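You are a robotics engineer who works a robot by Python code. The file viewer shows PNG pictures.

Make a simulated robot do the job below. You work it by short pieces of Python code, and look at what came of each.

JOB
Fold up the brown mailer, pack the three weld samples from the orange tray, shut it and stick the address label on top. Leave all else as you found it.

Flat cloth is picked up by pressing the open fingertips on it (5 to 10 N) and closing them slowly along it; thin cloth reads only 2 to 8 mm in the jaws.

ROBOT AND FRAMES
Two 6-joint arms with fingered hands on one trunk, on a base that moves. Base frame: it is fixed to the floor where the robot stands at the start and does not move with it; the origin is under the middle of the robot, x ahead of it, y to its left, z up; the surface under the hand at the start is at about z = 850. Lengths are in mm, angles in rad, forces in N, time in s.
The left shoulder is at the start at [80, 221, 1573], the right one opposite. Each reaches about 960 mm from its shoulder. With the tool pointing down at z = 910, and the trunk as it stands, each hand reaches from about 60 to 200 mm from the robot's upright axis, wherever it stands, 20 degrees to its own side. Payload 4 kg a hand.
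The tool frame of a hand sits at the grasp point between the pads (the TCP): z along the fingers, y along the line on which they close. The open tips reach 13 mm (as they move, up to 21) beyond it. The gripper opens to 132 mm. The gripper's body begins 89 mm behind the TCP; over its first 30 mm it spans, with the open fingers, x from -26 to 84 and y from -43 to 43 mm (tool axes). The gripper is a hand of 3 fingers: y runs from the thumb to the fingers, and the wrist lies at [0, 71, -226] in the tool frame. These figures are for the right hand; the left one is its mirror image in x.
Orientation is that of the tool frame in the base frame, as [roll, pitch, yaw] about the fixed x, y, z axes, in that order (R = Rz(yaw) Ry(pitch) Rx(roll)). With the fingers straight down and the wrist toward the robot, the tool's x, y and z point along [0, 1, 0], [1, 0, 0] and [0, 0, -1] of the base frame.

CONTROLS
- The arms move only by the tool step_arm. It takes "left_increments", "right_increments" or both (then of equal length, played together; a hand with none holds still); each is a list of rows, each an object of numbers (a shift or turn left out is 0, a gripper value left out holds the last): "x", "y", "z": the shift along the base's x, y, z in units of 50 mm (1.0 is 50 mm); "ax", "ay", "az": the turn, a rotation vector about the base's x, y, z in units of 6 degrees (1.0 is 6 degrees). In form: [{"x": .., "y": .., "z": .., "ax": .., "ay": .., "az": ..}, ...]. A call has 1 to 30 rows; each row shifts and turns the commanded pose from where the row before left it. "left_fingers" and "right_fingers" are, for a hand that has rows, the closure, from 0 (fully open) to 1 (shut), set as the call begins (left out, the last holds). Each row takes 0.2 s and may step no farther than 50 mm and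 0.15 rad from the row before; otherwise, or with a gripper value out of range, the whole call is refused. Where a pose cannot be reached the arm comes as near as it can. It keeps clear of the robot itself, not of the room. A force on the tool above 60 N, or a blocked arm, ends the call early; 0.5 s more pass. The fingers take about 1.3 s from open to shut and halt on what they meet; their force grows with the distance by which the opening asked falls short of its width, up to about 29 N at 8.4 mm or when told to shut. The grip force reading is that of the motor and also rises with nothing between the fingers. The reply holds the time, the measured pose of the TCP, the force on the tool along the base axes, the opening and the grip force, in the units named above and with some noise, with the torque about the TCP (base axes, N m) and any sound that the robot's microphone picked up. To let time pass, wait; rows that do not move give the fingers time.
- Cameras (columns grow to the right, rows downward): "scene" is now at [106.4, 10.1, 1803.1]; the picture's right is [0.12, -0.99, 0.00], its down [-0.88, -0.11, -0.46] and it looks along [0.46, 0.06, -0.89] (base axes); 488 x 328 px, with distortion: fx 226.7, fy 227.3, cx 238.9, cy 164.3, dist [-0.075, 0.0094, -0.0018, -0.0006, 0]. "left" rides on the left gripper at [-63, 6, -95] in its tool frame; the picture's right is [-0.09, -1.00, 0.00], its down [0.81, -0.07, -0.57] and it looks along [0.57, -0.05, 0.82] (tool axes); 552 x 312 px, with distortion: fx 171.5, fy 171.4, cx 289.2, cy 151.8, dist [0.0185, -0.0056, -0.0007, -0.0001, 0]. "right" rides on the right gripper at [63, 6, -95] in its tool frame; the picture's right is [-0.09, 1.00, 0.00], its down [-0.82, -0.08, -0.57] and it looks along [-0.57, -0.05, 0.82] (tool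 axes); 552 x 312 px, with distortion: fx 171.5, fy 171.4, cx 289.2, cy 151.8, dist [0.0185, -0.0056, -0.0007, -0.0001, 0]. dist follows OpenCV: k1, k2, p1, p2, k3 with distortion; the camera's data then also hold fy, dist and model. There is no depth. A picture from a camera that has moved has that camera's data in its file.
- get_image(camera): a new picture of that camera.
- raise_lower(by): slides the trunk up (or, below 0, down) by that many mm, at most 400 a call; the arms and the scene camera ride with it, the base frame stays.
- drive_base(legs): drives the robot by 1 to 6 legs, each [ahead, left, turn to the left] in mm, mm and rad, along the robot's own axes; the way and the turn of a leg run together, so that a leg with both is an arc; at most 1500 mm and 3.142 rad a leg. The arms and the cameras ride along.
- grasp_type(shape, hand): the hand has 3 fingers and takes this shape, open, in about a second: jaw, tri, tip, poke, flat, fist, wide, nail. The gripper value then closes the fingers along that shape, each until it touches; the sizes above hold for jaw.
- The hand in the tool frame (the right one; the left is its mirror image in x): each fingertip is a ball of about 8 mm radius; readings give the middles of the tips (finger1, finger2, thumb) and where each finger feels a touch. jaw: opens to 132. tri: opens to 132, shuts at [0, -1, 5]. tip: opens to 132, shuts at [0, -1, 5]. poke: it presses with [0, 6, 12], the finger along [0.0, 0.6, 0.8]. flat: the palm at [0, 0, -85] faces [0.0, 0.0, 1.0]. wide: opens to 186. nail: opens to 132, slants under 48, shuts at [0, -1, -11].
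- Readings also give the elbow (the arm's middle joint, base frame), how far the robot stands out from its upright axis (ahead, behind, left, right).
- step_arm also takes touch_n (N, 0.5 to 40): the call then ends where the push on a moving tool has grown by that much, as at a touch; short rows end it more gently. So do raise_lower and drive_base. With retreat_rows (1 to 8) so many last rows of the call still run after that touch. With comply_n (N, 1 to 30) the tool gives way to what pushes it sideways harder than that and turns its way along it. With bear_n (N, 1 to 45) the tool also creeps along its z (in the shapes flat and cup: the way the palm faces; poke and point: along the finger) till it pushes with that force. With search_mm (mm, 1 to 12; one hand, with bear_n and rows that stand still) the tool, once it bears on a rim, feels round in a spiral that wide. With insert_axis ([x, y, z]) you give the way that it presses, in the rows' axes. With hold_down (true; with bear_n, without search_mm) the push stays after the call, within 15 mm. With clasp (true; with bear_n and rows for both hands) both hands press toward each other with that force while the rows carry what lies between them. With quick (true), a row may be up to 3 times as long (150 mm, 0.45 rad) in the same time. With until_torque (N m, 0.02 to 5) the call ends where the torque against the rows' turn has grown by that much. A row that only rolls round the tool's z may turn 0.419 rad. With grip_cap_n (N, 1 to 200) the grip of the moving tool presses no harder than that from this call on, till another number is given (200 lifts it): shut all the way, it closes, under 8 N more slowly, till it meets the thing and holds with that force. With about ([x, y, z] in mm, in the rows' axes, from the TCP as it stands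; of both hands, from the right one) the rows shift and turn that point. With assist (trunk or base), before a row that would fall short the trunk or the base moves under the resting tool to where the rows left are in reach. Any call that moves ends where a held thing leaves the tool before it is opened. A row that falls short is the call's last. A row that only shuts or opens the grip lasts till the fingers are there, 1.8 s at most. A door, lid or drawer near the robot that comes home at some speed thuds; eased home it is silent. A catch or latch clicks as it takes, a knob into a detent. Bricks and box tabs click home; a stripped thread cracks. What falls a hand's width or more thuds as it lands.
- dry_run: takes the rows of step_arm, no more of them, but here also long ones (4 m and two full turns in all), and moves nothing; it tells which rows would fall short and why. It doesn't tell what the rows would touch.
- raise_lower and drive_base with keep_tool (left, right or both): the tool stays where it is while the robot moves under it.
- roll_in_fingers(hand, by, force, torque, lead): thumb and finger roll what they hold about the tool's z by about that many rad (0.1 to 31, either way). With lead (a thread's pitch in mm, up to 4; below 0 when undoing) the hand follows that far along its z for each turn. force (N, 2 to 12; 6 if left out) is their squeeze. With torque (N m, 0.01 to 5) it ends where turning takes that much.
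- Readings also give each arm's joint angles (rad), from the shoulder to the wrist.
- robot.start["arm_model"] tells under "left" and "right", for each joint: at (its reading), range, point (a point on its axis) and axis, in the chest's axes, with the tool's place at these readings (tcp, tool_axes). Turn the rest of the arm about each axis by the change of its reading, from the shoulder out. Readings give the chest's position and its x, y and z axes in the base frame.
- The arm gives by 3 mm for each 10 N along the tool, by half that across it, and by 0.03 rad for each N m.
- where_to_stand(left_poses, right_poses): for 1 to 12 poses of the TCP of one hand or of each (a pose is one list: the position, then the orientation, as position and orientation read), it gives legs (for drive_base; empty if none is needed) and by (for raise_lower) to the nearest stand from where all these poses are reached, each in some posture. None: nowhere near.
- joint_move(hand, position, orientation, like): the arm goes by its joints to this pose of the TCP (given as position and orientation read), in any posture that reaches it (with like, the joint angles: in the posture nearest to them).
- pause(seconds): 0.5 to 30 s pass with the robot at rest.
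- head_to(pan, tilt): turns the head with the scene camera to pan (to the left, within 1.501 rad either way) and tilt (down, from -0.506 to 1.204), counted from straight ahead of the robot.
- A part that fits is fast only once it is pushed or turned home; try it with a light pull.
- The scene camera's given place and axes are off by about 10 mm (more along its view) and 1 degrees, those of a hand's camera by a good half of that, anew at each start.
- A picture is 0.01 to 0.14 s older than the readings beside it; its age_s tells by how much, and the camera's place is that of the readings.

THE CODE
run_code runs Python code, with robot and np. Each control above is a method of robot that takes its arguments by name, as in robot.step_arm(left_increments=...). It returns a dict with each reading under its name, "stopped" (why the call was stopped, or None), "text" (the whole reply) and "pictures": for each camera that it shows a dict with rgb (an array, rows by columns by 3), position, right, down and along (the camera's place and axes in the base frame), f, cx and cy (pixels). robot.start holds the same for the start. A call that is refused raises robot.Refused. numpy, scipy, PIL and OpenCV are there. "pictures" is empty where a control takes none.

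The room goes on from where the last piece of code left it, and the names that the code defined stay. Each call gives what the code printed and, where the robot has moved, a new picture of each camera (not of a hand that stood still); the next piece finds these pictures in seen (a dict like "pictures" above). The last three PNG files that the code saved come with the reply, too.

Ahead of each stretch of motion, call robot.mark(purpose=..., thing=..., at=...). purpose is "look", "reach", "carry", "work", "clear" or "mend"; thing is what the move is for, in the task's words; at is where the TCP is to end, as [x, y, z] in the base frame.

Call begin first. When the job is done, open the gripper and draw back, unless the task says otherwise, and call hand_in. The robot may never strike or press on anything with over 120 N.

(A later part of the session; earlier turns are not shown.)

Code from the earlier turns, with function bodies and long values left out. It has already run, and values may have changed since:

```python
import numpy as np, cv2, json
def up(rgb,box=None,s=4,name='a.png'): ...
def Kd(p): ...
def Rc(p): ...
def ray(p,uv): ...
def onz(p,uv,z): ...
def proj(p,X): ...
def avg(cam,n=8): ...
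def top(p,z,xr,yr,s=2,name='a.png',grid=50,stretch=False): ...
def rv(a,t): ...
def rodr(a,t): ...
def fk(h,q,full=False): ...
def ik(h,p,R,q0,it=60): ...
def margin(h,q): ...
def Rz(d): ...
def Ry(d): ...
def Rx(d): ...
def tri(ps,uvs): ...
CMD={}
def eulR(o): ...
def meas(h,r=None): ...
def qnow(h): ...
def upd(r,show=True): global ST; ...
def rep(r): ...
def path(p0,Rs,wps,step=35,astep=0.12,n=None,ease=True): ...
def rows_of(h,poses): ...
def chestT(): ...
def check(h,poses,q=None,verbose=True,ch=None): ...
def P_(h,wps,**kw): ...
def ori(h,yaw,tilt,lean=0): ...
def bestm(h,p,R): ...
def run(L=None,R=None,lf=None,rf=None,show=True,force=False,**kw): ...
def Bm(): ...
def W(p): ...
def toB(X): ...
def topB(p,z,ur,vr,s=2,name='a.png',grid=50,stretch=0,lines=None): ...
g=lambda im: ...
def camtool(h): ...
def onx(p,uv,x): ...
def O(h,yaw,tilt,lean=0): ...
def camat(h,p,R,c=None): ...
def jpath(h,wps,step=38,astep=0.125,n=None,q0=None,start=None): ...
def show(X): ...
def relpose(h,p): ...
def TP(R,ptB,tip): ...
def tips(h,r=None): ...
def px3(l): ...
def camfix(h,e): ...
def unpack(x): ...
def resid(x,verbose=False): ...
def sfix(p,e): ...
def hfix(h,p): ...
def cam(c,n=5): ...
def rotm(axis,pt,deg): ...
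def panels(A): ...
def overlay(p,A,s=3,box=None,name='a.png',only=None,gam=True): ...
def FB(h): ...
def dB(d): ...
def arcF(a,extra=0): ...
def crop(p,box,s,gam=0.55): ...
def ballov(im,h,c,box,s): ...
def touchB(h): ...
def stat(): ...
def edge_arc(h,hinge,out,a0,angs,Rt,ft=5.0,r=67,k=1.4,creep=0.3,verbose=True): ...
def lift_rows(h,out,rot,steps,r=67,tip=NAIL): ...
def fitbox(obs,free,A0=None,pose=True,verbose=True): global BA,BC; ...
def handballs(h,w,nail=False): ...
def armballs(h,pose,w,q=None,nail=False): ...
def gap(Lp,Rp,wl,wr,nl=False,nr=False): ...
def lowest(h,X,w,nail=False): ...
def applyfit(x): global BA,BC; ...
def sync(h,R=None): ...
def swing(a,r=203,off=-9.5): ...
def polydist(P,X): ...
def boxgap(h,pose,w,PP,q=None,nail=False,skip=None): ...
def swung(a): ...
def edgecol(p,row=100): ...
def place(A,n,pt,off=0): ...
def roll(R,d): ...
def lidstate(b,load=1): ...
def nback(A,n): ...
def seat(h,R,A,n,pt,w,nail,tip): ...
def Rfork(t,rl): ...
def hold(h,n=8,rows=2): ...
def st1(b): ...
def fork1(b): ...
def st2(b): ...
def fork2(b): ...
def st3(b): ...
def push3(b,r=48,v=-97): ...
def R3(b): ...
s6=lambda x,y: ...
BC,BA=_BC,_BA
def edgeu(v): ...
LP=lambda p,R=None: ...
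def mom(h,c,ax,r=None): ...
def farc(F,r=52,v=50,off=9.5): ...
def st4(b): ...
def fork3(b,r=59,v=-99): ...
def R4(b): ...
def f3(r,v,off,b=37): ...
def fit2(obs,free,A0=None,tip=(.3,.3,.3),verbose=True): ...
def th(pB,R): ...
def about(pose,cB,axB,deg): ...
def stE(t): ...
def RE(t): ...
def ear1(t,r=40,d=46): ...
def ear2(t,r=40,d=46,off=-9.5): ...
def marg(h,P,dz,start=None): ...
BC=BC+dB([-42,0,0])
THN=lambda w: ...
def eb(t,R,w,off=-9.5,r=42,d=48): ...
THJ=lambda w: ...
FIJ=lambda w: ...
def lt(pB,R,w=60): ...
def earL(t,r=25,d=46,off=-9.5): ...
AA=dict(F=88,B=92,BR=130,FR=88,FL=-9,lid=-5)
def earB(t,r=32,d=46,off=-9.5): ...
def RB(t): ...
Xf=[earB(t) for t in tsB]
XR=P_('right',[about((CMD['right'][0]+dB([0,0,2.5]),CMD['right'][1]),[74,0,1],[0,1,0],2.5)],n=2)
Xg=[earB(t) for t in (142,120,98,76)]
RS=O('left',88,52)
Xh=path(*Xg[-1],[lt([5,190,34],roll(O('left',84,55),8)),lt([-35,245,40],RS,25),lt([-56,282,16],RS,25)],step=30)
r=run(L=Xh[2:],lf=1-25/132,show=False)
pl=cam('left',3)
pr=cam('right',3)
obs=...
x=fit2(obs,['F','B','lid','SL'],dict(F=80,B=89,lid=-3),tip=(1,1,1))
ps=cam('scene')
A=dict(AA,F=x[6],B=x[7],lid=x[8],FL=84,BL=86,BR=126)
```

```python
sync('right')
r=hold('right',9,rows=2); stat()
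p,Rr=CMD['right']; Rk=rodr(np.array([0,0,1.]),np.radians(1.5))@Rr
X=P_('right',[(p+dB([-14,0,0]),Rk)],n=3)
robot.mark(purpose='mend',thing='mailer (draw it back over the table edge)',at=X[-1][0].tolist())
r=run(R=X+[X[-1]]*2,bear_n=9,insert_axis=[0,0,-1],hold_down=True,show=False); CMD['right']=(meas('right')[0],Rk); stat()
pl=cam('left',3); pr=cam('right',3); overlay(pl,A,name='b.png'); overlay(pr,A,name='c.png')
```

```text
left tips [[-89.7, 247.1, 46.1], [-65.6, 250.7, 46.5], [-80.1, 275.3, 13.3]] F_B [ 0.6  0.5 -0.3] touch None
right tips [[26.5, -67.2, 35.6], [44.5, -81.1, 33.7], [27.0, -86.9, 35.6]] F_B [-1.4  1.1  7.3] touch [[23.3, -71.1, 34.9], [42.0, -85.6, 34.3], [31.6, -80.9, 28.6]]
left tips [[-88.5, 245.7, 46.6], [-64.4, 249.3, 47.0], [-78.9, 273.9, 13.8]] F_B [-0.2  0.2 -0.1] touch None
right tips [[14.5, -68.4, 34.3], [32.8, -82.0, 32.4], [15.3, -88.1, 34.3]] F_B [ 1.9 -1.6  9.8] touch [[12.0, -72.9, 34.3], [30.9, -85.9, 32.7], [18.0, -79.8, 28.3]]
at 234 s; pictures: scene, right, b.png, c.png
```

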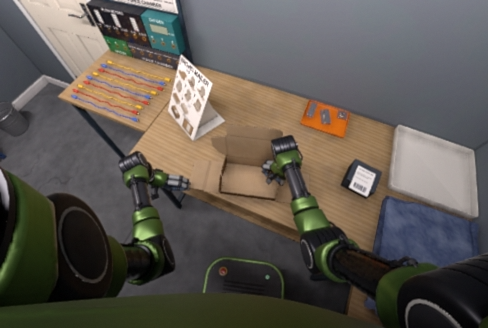

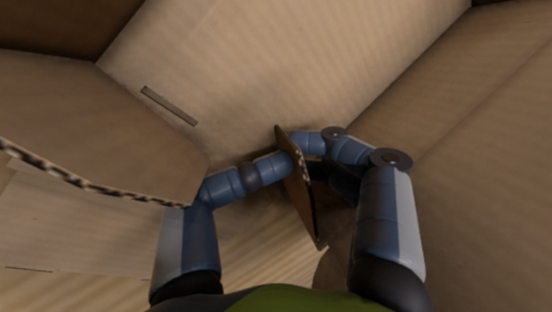

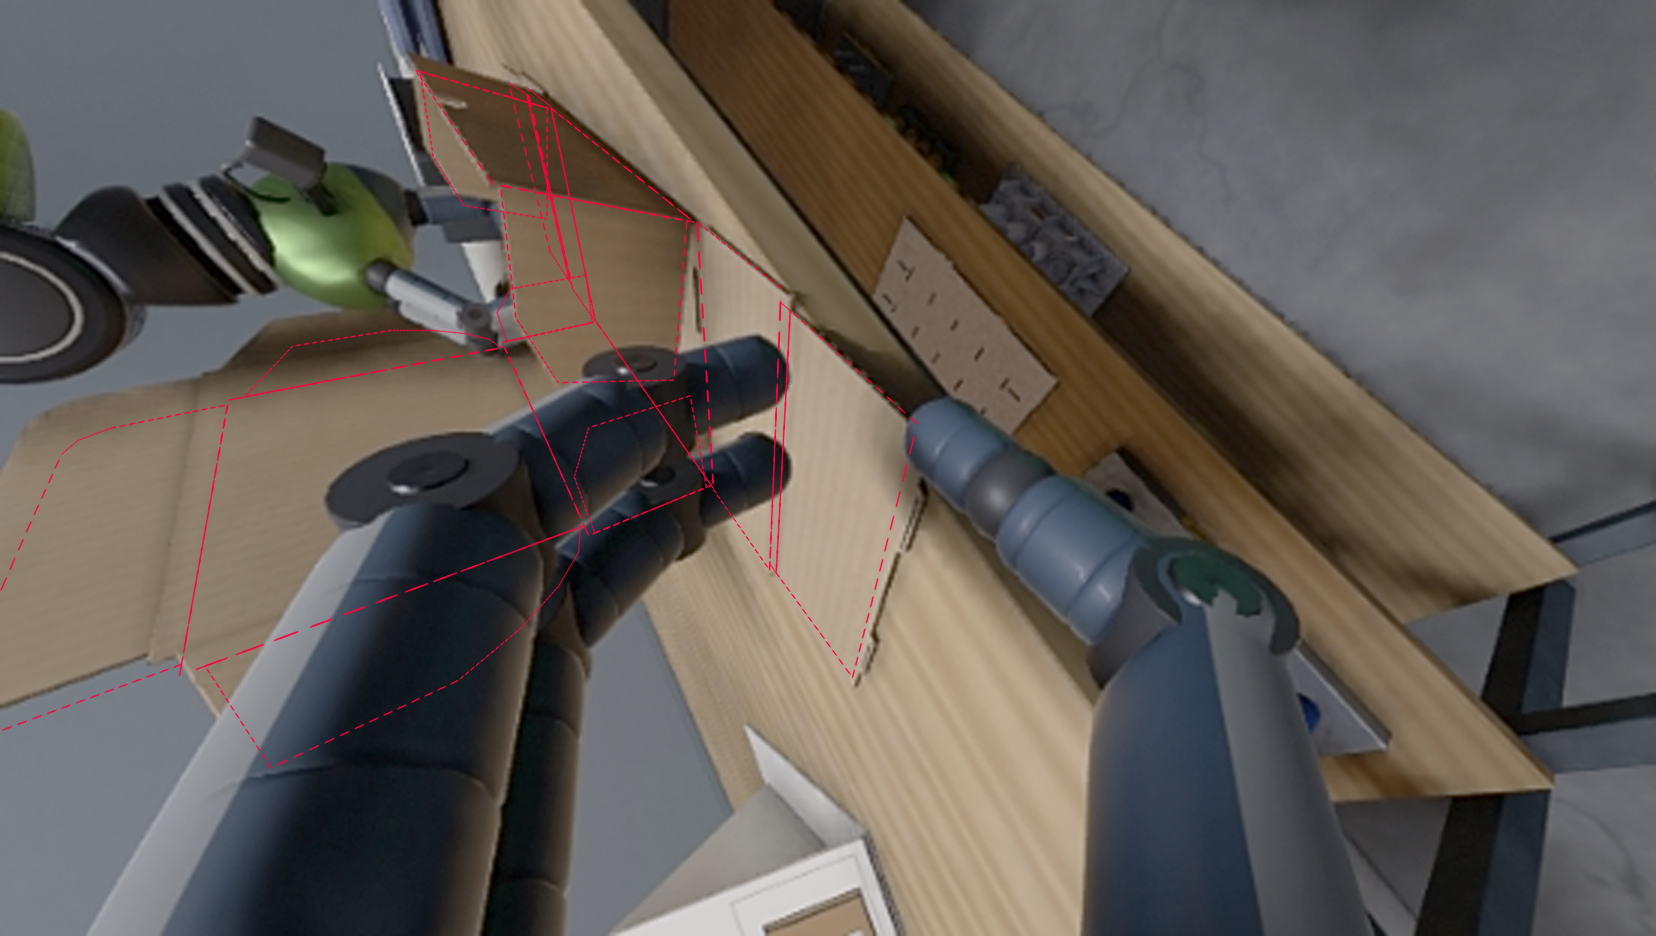

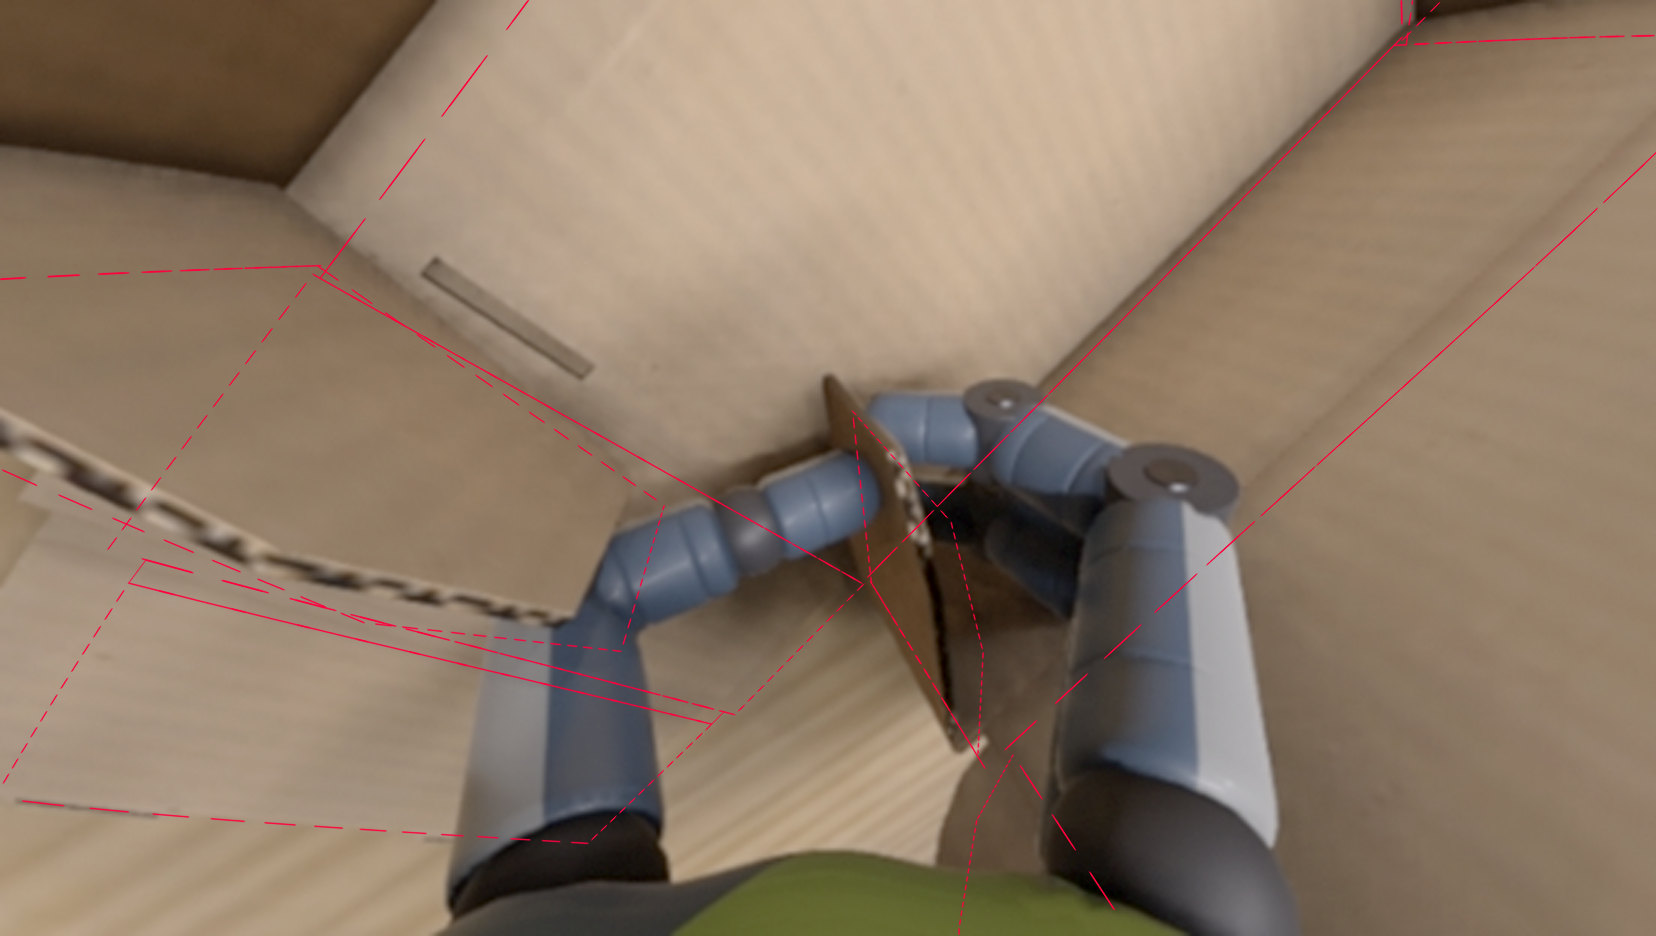

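```python
obs=[(pr,'base',(-24,-109.3),(588,373)),(pr,'base',(-54,-109.3),(428,266)),(pr,'lid',(142,-104.5),(987,740)),(pr,'base',(73,111.5),(1416,18)),(pr,'base',((73,-100),(73,100)),(1060,362)),(pr,'base',((-73,-100),(-73,100)),(437,3)),(pr,'base',((-73,-100),(-73,100)),(287,186)),
(pl,'base',(-75,114),(697,222)),(pl,'SL2',(71,256),(857,684)),(pl,'base',(-54,109.3),(695,266)),(pl,'base',(-24,109.3),(699,330)),(pl,'lid',(288,104.5),(150,660)),(pl,'lid',(288,-104.5),(200,374)),(pl,'F',(-141,112.5,0),(490,182)),(pl,'F',(-141,-112.5,0),(411,55)),(pl,'SL2',((-71,195),(-71,256)),(890,397)),(pl,'SL',(-75,183.5),(797,296))]
x=fit2(obs,['F','B','lid','SL'],dict(F=80,B=89,lid=-3),tip=(1,1,1)); applyfit(x); print(BC,BA,[(v,round(edgeu(v))) for v in (0,115,185,230,256)]); stat()
A=dict(AA,F=x[6],B=x[7],lid=x[8],FL=84,BL=86,BR=122); overlay(pl,A,name='b.png')
# table edge as the left camera sees it
for uv in ((905,478+25),(1085,690),(760,262),(620,45)):
    print(toB(onz(pl,px3(uv),BC[2])).round(1))
```

```text
shift [-6.2  4.8 -1.8] pitch,roll,lift [0.7 0.3 0.3] {'F': 79.2, 'B': 87.1, 'lid': 0.8, 'SL': -2.4} res [-1.  -0.7  0.5  0.1  0.4 -1.2 -1.2  2.7 -0.8  0.2 -0.2  0.  -0.9 -0.3
  0.7 -0.1  0.4 -0.5  0.4 -2.1  1.5  1.   0.1  0.2  0.6 -0.3 -1.1  2.7
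 -1.4 -0.3]
[456.8 185.4 849.9] 26.088247362407394 [(0, -123), (115, -92), (185, -72), (230, -60), (256, -52)]
left tips [[-89.9, 238.1, 46.6], [-66.0, 242.5, 47.0], [-81.3, 266.6, 13.8]] F_B [-0.2  0.2 -0.1] touch None
right tips [[23.1, -72.5, 34.3], [41.8, -85.5, 32.4], [24.5, -92.2, 34.3]] F_B [ 1.9 -1.5  9.8] touch [[20.7, -77.1, 34.3], [40.1, -89.5, 32.7], [27.0, -83.8, 28.3]]
[[-41.2 252.4   0. ]]
[[-40.8 317.6   0. ]]
[[-76.4 160.1   0. ]]
[[-118.2   33.6    0. ]]
at 234 s; pictures: b.png
```

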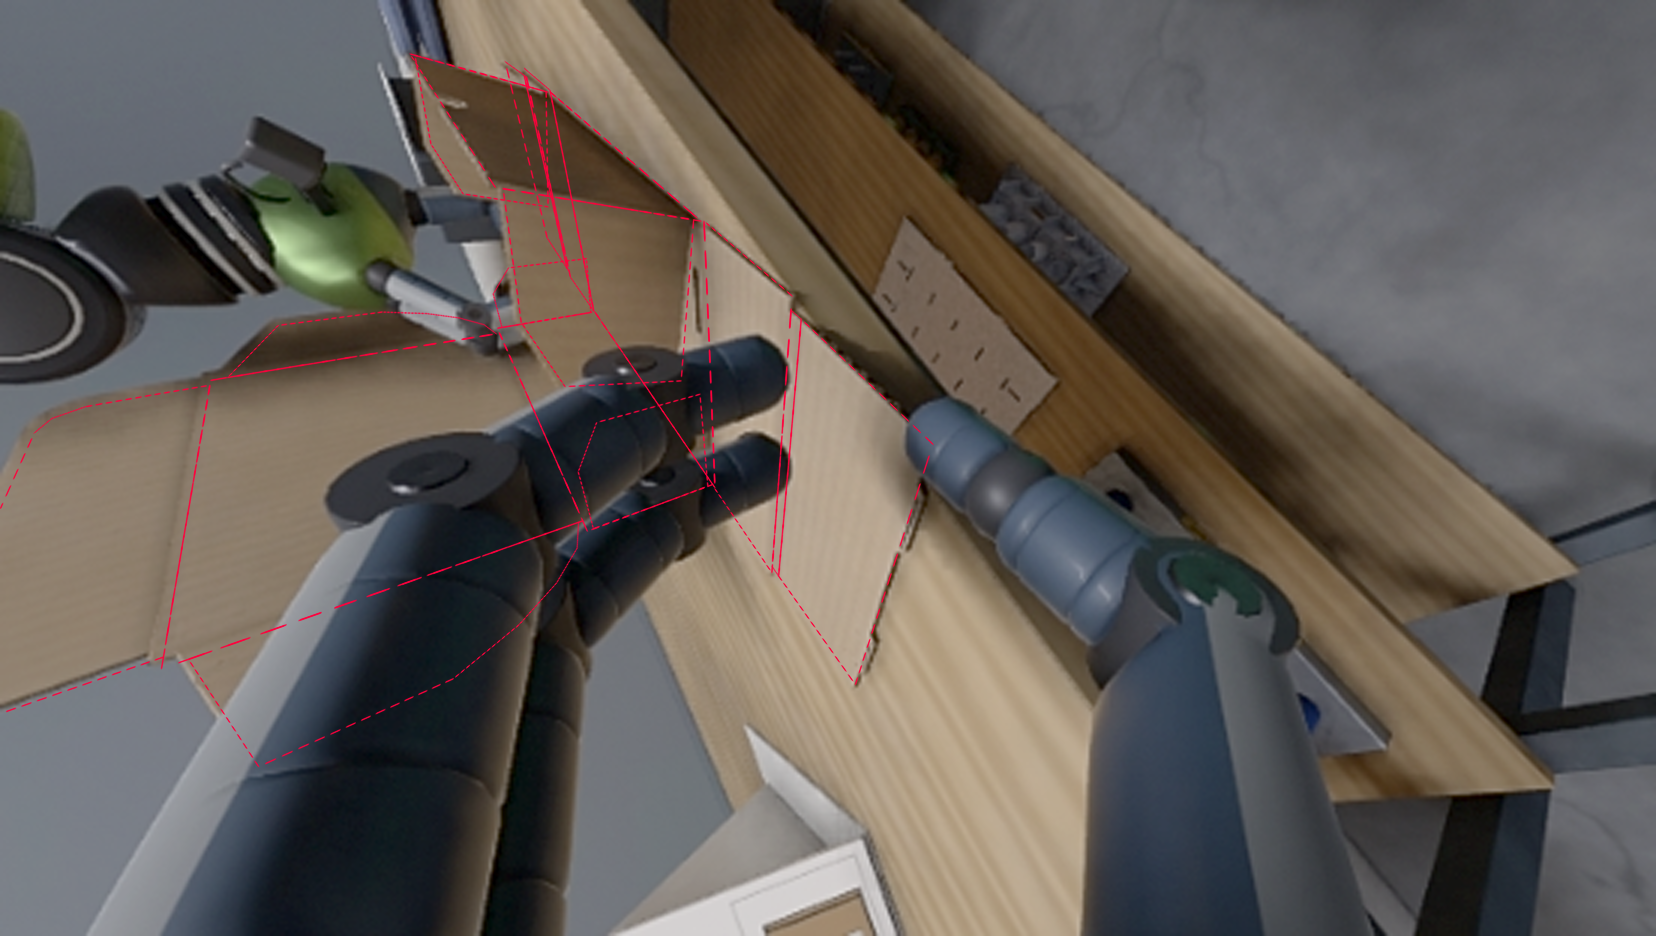

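```python
def side(c,S,ph): return {'S'+c:S,'S'+c+'1':ph/2,'S'+c+'2':ph/2}
def sth(h,S,ph,d,u,tilt,w,yaw=90,off=-9.5,tipf=THJ):
    c='L' if h=='left' else 'R'; s=1 if h=='left' else -1; R=O(h,yaw,tilt)
    return (TP(R,place(side(c,S,ph),'S'+c+'2',(u,s*(190+d)),off),tipf(w)),R)
def sfi(h,S,ph,d,u,tilt,w,off=-9.5): return sth(h,S,ph,d,u,tilt,w,90,off,FIJ)
def back(h,ph,d,u,w,xo=11.0,S=90):
    """fingers on the inner wall, tilt such that the thumb is xo outside the outer wall"""
    s=1 if h=='left' else -1
    ts=np.arange(-5,80,.5); e=[abs(s*toB(sfi(h,S,ph,d,u,t,w)[0]+O(h,90,t)@THJ(w))[1]-115.5-xo) for t in ts]
    t=ts[int(np.argmin(e))]; return sfi(h,S,ph,d,u,t,w),t,min(e)
R100=O('left',100,52)
XA0=P_('left',[lt([-62,277,-3],R100,25),lt([-63,270,-13],R100,25),lt([-67.5,244,-13],R100,25)],step=12)
key=[(9,0,53,-64,52,99),(17,3,52,-45,52,96),(28,6,50,-25,52,93),(40,9,50,-10,53,90),(52,11,50,-5,54,90),(64,12,50,-5,55,90),(76,13,50,-5,56,90),(87,15,50,-5,57,90),(90,24,50,-5,58,90),(90,36,49,-5,59,90)]
XA=[lt([-67.5,244,0],R100,25)]+[sth('left',S,ph,d,u,t,25,y) for S,ph,d,u,t,y in key]
XB=[sth('left',90,36,33,-5,57,25),sfi('left',90,37,56,-5,55,25),sfi('left',90,38,43,-5,54,25)]
XC=[]
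for ph in (42,54,66,78,90,102):
    P,t,e=back('left',ph,48,-5,55); XC.append(P); print(ph,t,round(e,1),toB(P[0]+P[1]@THJ(55)).round(),toB(P[0]+P[1]@FIJ(55)).round())
qs,_,_=check('left',XA0+XA+XB+XC)
for (S,ph,*_),p in zip(key,XA[1:]): PP=panels(dict(A,**side('L',S,ph))); print(S,ph,toB(p[0]+p[1]@THJ(25)).round(),boxgap('left',p,25,{k:PP[k] for k in('SL','SL2','DL','FL')},None,False,[20]))
for p in XB: print(toB(p[0]+p[1]@THJ(25)).round(),toB(p[0]+p[1]@FIJ(25)).round())
print(gap(XA+XB+XC,None,55,2,False,True))
```

```text
42 58.5 0.2 [ -5. 126.  56.] [ -5.  88. 117.]
54 49.5 0.1 [ -5. 127.  56.] [ -5.  79. 111.]
66 41.5 0.1 [ -5. 126.  55.] [ -5.  72. 103.]
78 34.0 0.0 [ -5. 127.  54.] [-5. 66. 93.]
90 28.5 0.0 [ -5. 127.  49.] [-5. 63. 83.]
102 26.0 0.0 [ -5. 127.  41.] [-5. 62. 72.]
left n 26 min margin 0.19 bad [] q [-0.14, 0.11, 1.56, -0.24, -1.69, -1.48]
9 0 [-64. 243.  12.] {'SL': 37, 'SL2': 0, 'DL': 146, 'FL': 90}
17 3 [-45. 239.  32.] {'SL': 44, 'SL2': 1, 'DL': 124, 'FL': 84}
28 6 [-25. 228.  56.] {'SL': 53, 'SL2': 4, 'DL': 98, 'FL': 76}
40 9 [-10. 212.  81.] {'SL': 57, 'SL2': 6, 'DL': 74, 'FL': 74}
52 11 [ -5. 192. 100.] {'SL': 56, 'SL2': 8, 'DL': 64, 'FL': 74}
64 12 [ -5. 169. 114.] {'SL': 54, 'SL2': 10, 'DL': 62, 'FL': 71}
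76 13 [ -5. 143. 123.] {'SL': 52, 'SL2': 10, 'DL': 62, 'FL': 61}
87 15 [ -5. 117. 126.] {'SL': 50, 'SL2': 10, 'DL': 62, 'FL': 56}
90 24 [ -5. 102. 125.] {'SL': 47, 'SL2': 10, 'DL': 62, 'FL': 54}
90 36 [ -5.  92. 120.] {'SL': 43, 'SL2': 9, 'DL': 62, 'FL': 49}
[ -5. 102. 107.] [ -5.  78. 142.]
[ -5. 112.  92.] [ -5.  87. 126.]
[ -5. 120.  81.] [ -5.  94. 115.]
[264, 260, 252, 238, 224, 208, 189, 166, 142, 130, 121, 124, 129, 135, 135, 126, 117, 111, 107, 106]
at 234 s; pictures: none, as the robot has not moved
```

```python
robot.mark(purpose='work',thing='left side of the mailer (fold it up)',at=XA[-1][0].tolist())
r=run(L=XA0+XA[:3],show=False); print(r['stopped']); stat()
pl=cam('left',3); overlay(pl,dict(A,**side('L',17,3)),name='b.png')
```

```text
None
left tips [[-56.8, 212.5, 62.0], [-32.5, 211.3, 62.5], [-41.3, 238.9, 28.4]] F_B [-0.2  0.2 -0.9] touch [None, None, [-42.3, 235.0, 36.4]]
right tips [[25.0, -72.1, 35.9], [43.6, -85.1, 34.0], [27.7, -90.2, 36.1]] F_B [ 2.5 -1.3 11. ] touch [[22.7, -76.2, 34.9], [42.4, -89.1, 34.1], [30.1, -83.4, 30.1]]
at 236 s; pictures: scene, left, b.png
```

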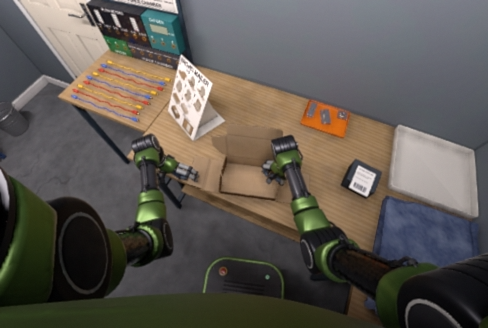

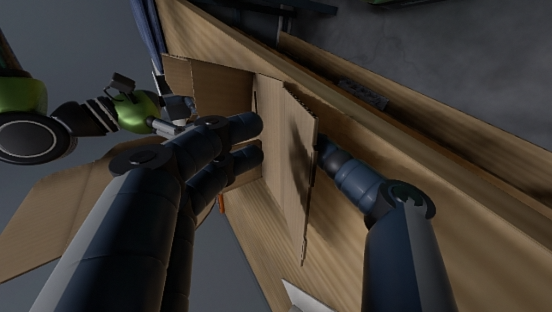

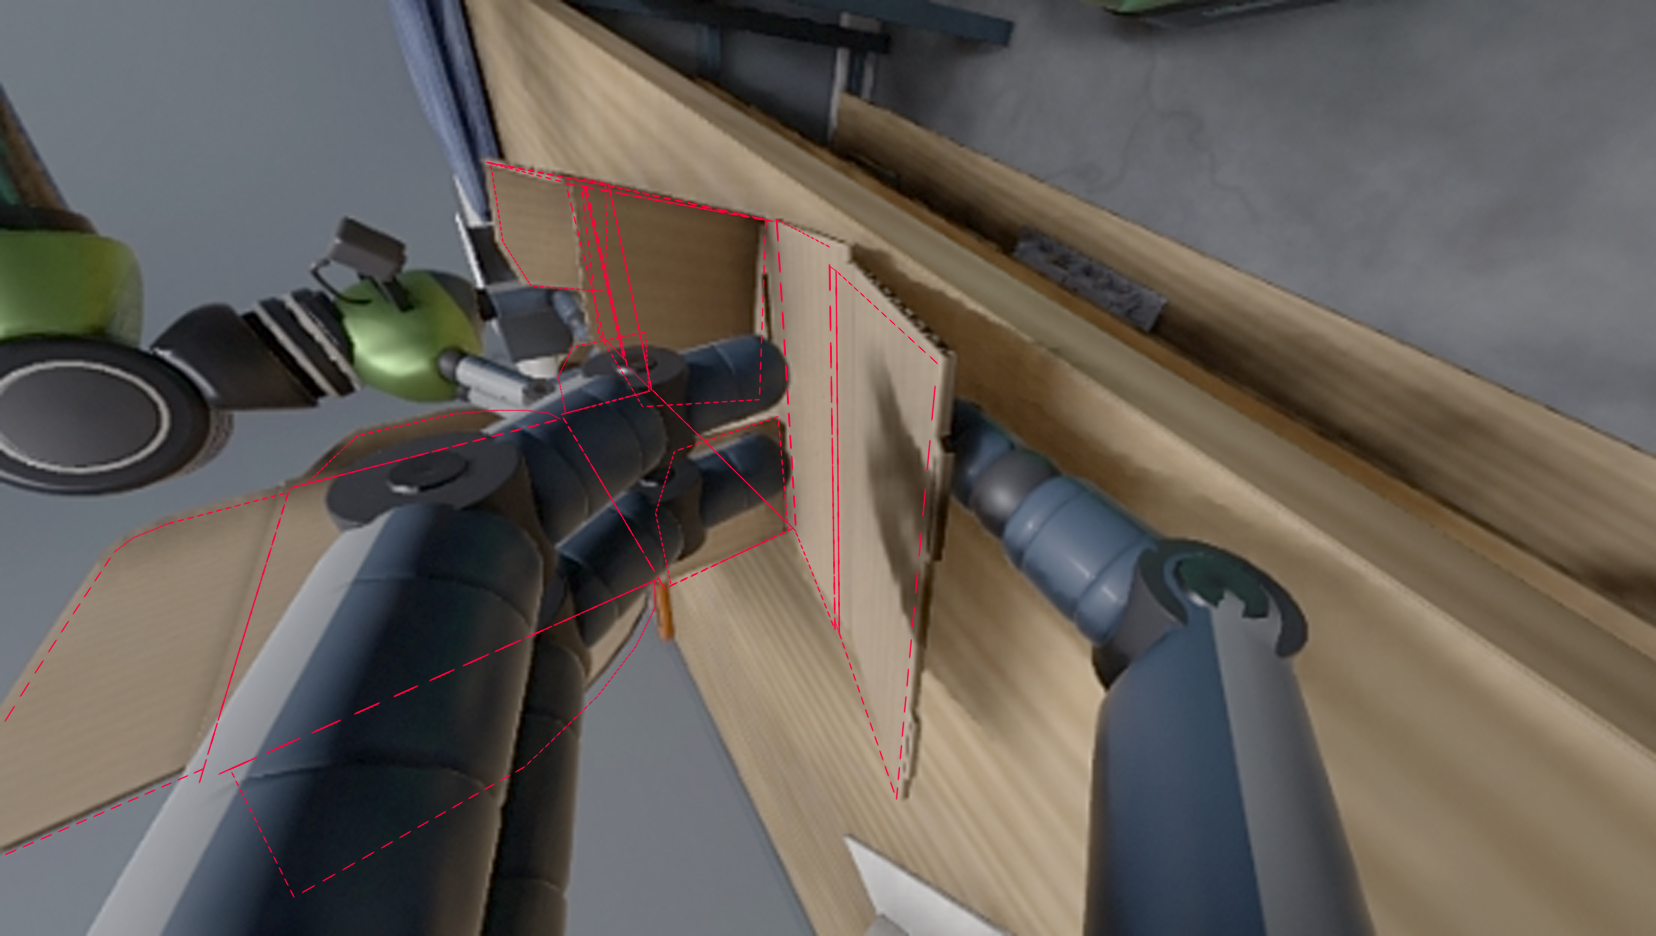

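```python
r=run(L=XA[3:8],show=False); print(r['stopped']); stat()
pl=cam('left',3); overlay(pl,dict(A,**side('L',76,13)),name='b.png')
```

```text
None
left tips [[-14.5, 118.2, 156.5], [9.8, 119.6, 156.9], [-2.3, 142.8, 123.3]] F_B [ 0.3  1.4 -0.1] touch [None, None, [-2.2, 134.7, 122.6]]
right tips [[24.3, -72.2, 35.4], [43.0, -85.2, 33.5], [27.1, -90.4, 35.6]] F_B [2.9 0.3 8. ] touch [[22.2, -77.4, 34.6], [41.6, -89.1, 32.6], [27.2, -82.6, 29.4]]
at 239 s; pictures: scene, left, b.png
```

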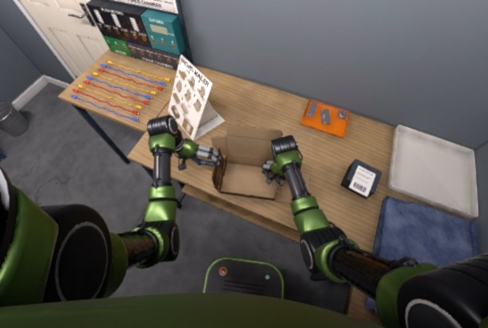

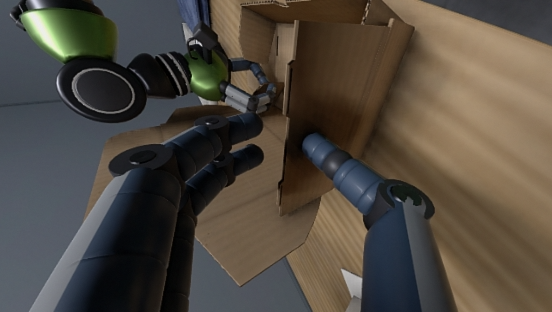

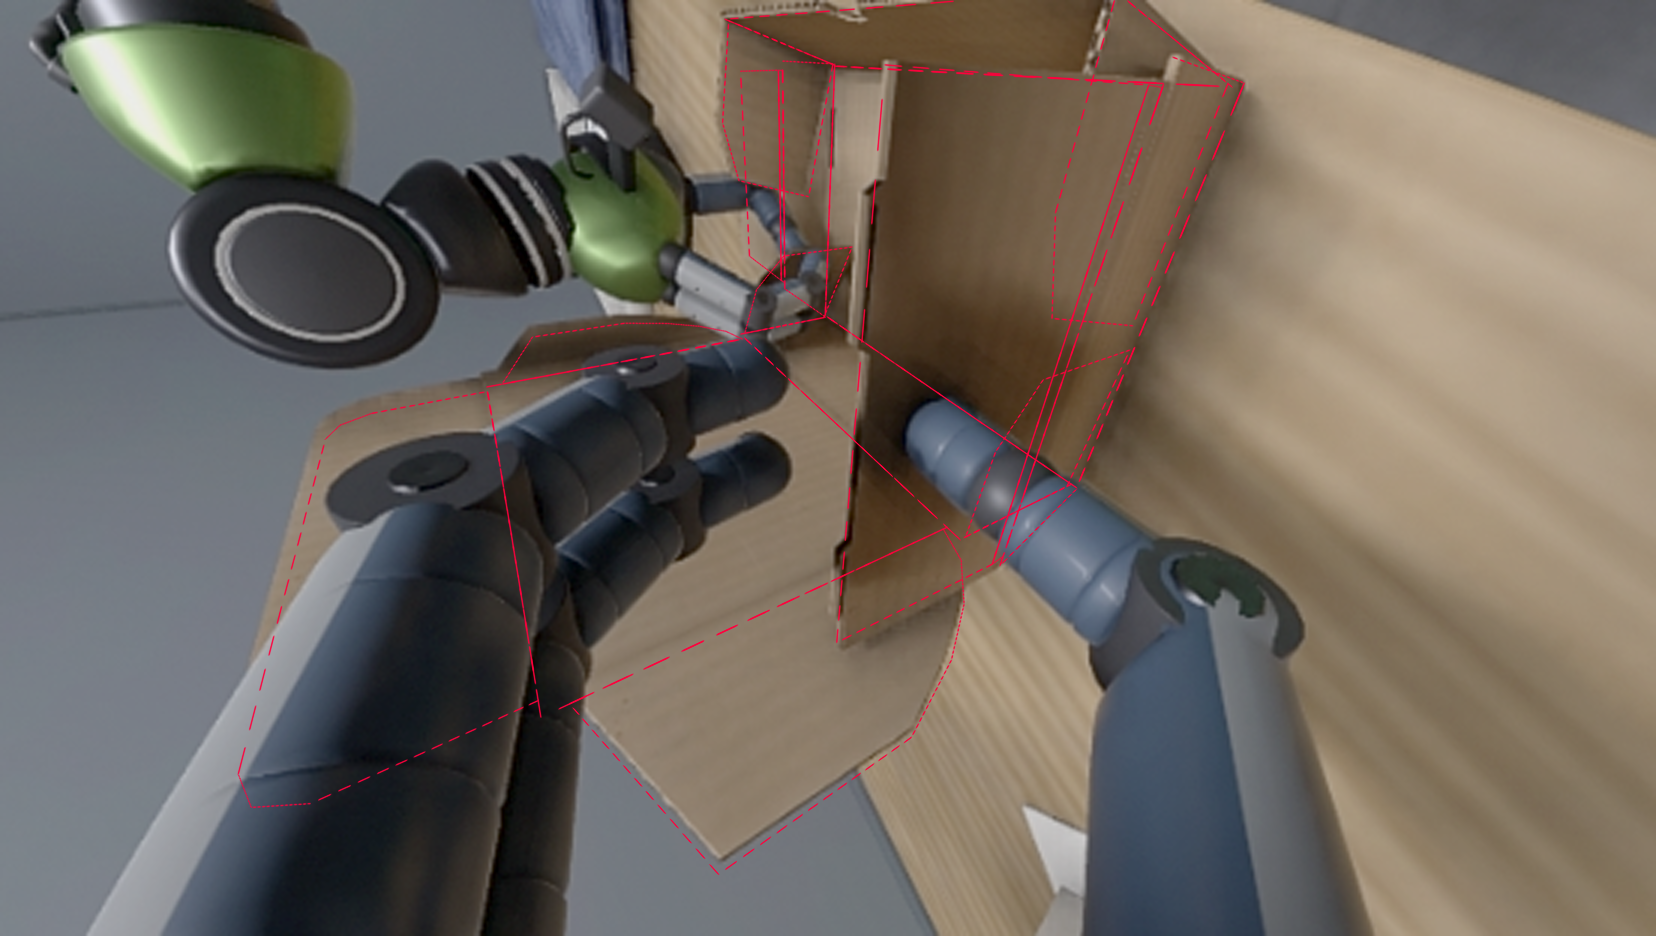

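```python
robot.mark(purpose='work',thing='left inner wall of the mailer (roll it over)',at=XC[-1][0].tolist())
r=run(L=XA[8:]+[XA[-1]],show=False); print(r['stopped']); stat()
pl=cam('left',3); pr=cam('right',3); overlay(pl,dict(A,FL=90,BL=90,**side('L',90,36)),name='b.png'); ps=cam('scene'); overlay(ps,None,s=8,box=(190,110,310,220),name='a.png')
```

```text
None
left tips [[-15.0, 71.8, 155.7], [9.3, 73.1, 156.0], [-3.1, 95.1, 121.3]] F_B [0.  3.2 0.6] touch [None, None, [-2.4, 87.5, 114.2]]
right tips [[22.8, -72.2, 34.0], [41.5, -85.2, 32.1], [25.5, -90.4, 34.2]] F_B [ 2.1 -1.   9.5] touch [[21.2, -76.3, 33.0], [40.6, -88.1, 32.3], [26.8, -83.7, 27.1]]
at 240 s; pictures: scene, left, b.png, a.png
```

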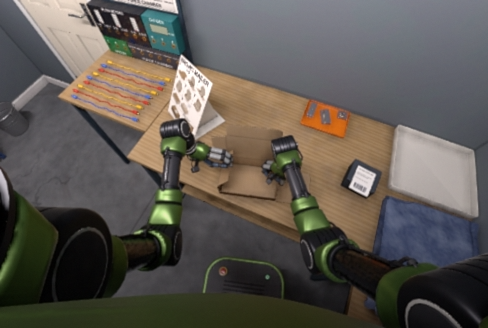

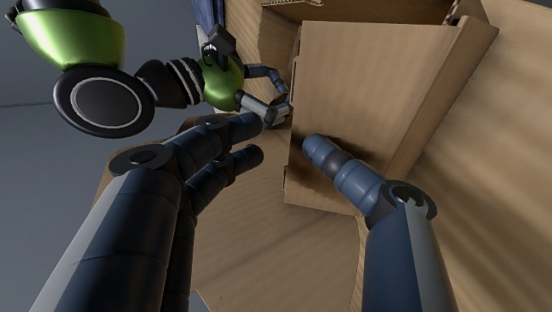

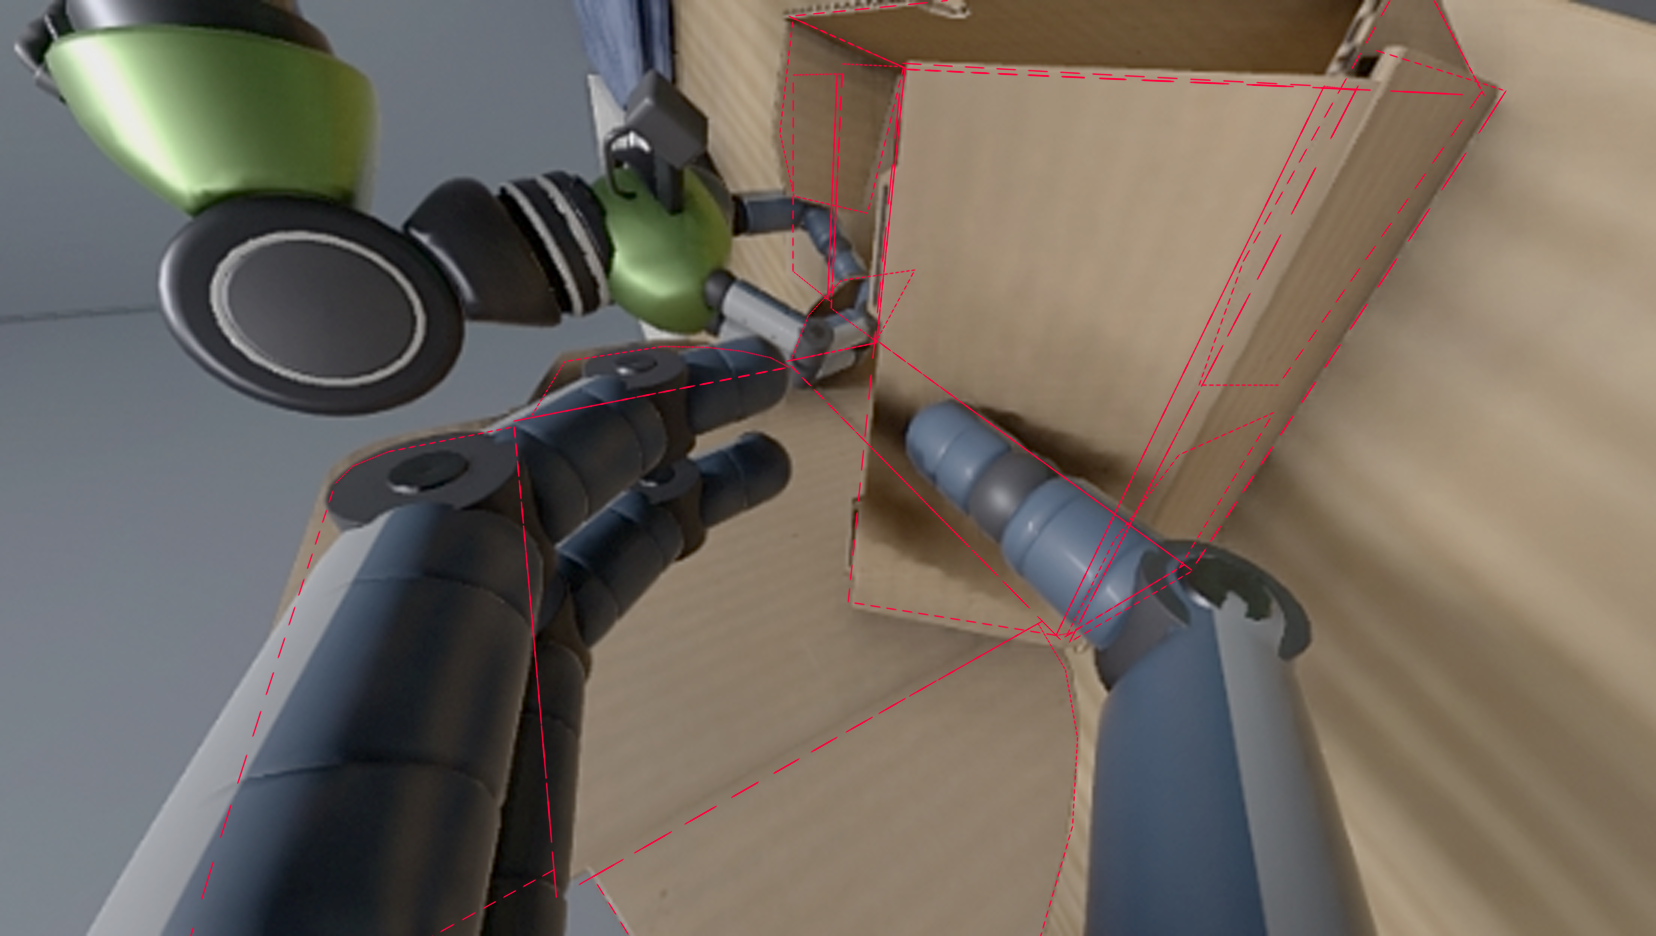

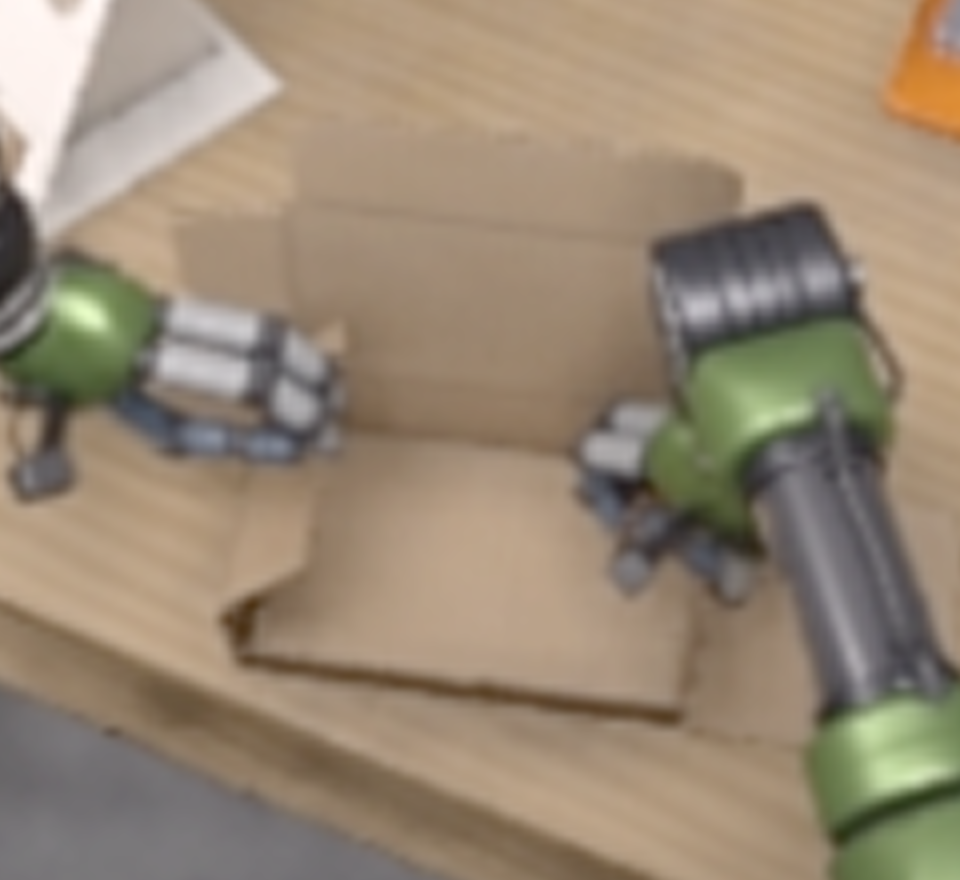

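```python
obs=[(pl,'SL',(-75,183.5,0),(1398,48)),(pl,'SL',(-75,116,-1),(1500,90)),(pl,'SL2',(-68,256,-1),(907,62)),(pl,'SL2',(68,256,-1),(849,602)),(pl,'SL',((-70,183.5,-1),(70,183.5,-1)),(1165,490)),(pl,'SL',((-70,116,-1),(70,116,-1)),(1250,490)),(pl,'SL',(75,183.5,0),(1085,650)),
(pl,'F',(-141,-112.5,0),(785,14)),(pl,'base',(-73,-112),(903,68)),(pl,'lid',(288,104.5),(588,868)),(pr,'base',(-24,-109.3),(588,373)),(pr,'base',(-54,-109.3),(428,266))]
x=fit2(obs,['F','B','SL','SL1','SL2'],dict(F=80,B=88,SL=88,SL1=20,SL2=20),tip=(1,1,1))
overlay(pr,dict(A,FL=90,BL=90,**side('L',90,36)),name='c.png')
im=overlay(pl,None,s=6,box=(380,0,552,140),name='b.png')
```

```text
shift [-0.2 -1.8  0.3] pitch,roll,lift [-0.6  0.9 -1. ] {'F': 77.4, 'B': 83.3, 'SL': 84.8, 'SL1': 41.2, 'SL2': 0.9} res [-0.4  0.  -0.3 -1.8  0.3  1.   2.3  0.3  0.8 -1.7 -1.5 -0.3  2.3  0.2
  1.7  1.6 -1.5  8.1 -2.6 -1.4 -0.3  0.7]
at 240 s; pictures: c.png, b.png
```

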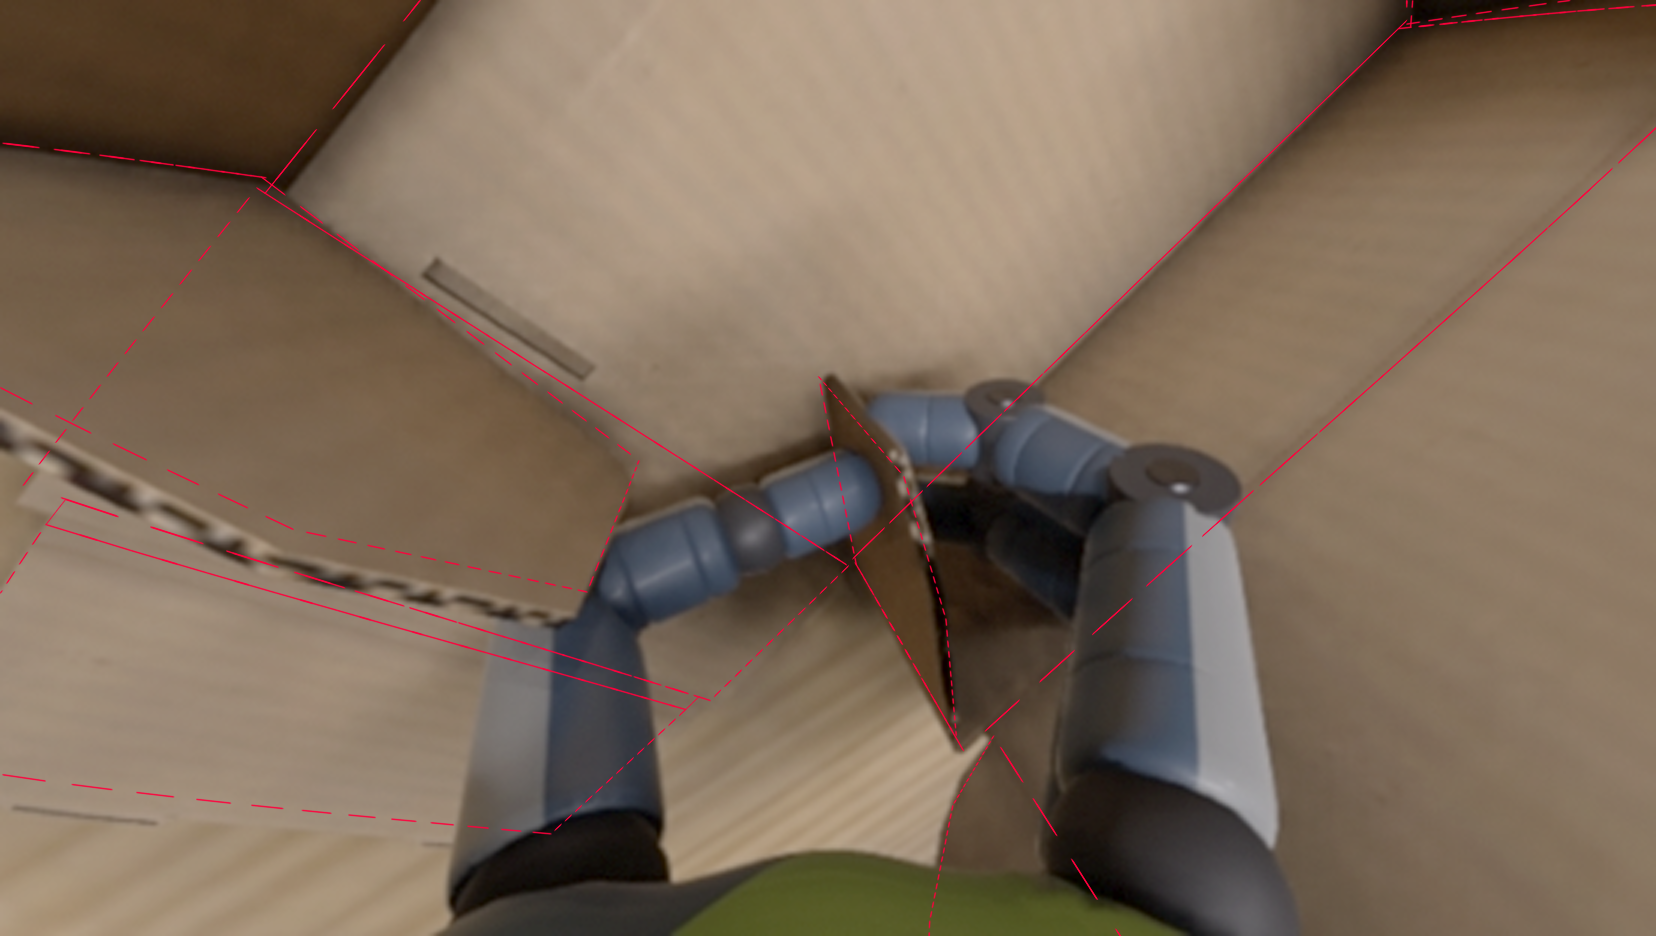

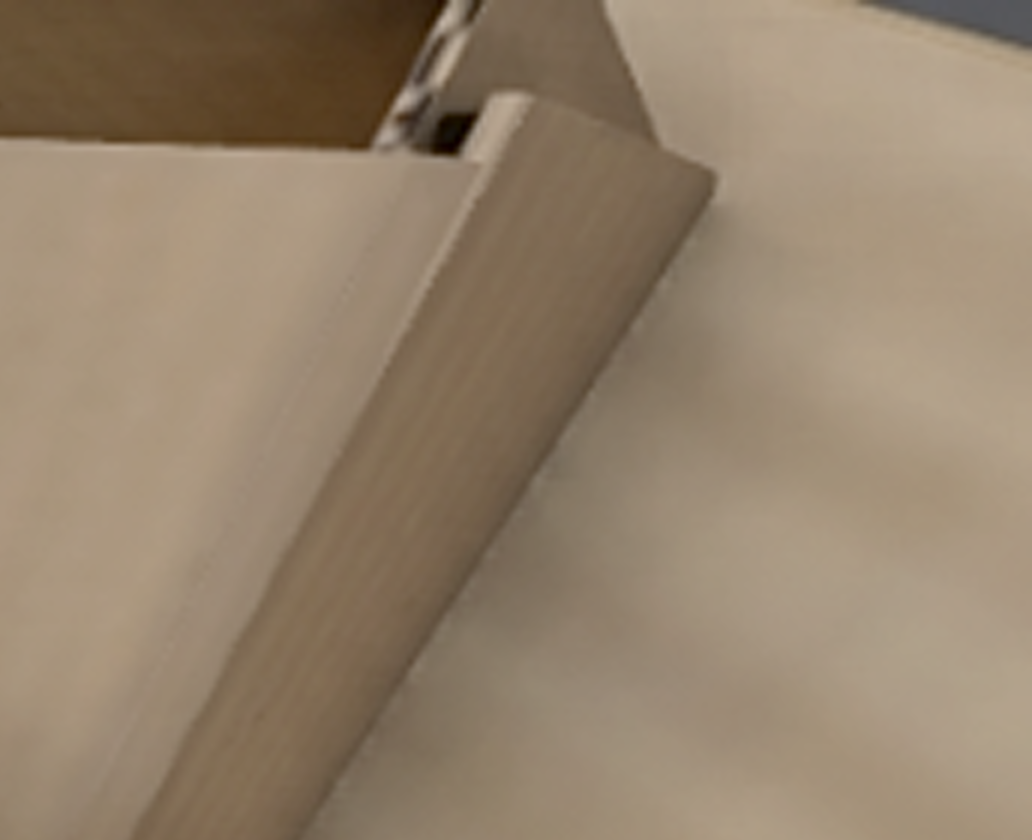

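```python
r=run(L=XB+[XB[-1]],show=False); print(r['stopped']); stat()
pl=cam('left',2); overlay(pl,dict(A,FL=90,BL=90,**side('L',88,40)),name='a.png')
ok=touchB('left') and (touchB('left')[0] or touchB('left')[1])
if ok:
    XC=[back('left',ph,48,-5,55,xo=xo)[0] for ph,xo in ((44,15),(55,13.5),(66,12.5),(78,12))]
    r=run(L=XC+[XC[-1]],lf=1-55/132,show=False); print(r['stopped']); stat()
    pl=cam('left',3); overlay(pl,dict(A,FL=90,BL=90,**side('L',90,78)),name='b.png')
```

```text
None
left tips [[-15.5, 96.2, 118.0], [8.8, 97.6, 118.4], [-3.7, 121.4, 87.6]] F_B [-0.4  5.9  9.3] touch [[-16.0, 89.2, 112.0], None, [-4.0, 113.0, 79.0]]
right tips [[22.8, -72.2, 34.0], [41.5, -85.2, 32.1], [25.5, -90.4, 34.2]] F_B [ 3.5 -0.9  8.6] touch [[20.3, -77.1, 33.6], [39.4, -89.7, 31.9], [26.4, -83.1, 27.7]]
None
left tips [[-15.0, 68.7, 93.7], [9.5, 69.8, 93.5], [-1.8, 157.6, 44.2]] F_B [0.8 4.4 3.2] touch [None, None, [-4.0, 157.6, 33.7]]
right tips [[21.7, -73.2, 34.8], [40.3, -86.3, 32.9], [24.4, -91.4, 35.0]] F_B [ 0.8 -3.3  7.7] touch [[18.3, -76.8, 34.0], [37.9, -90.1, 33.3], [28.5, -86.7, 28.6]]
at 244 s; pictures: scene, left, a.png, b.png
```

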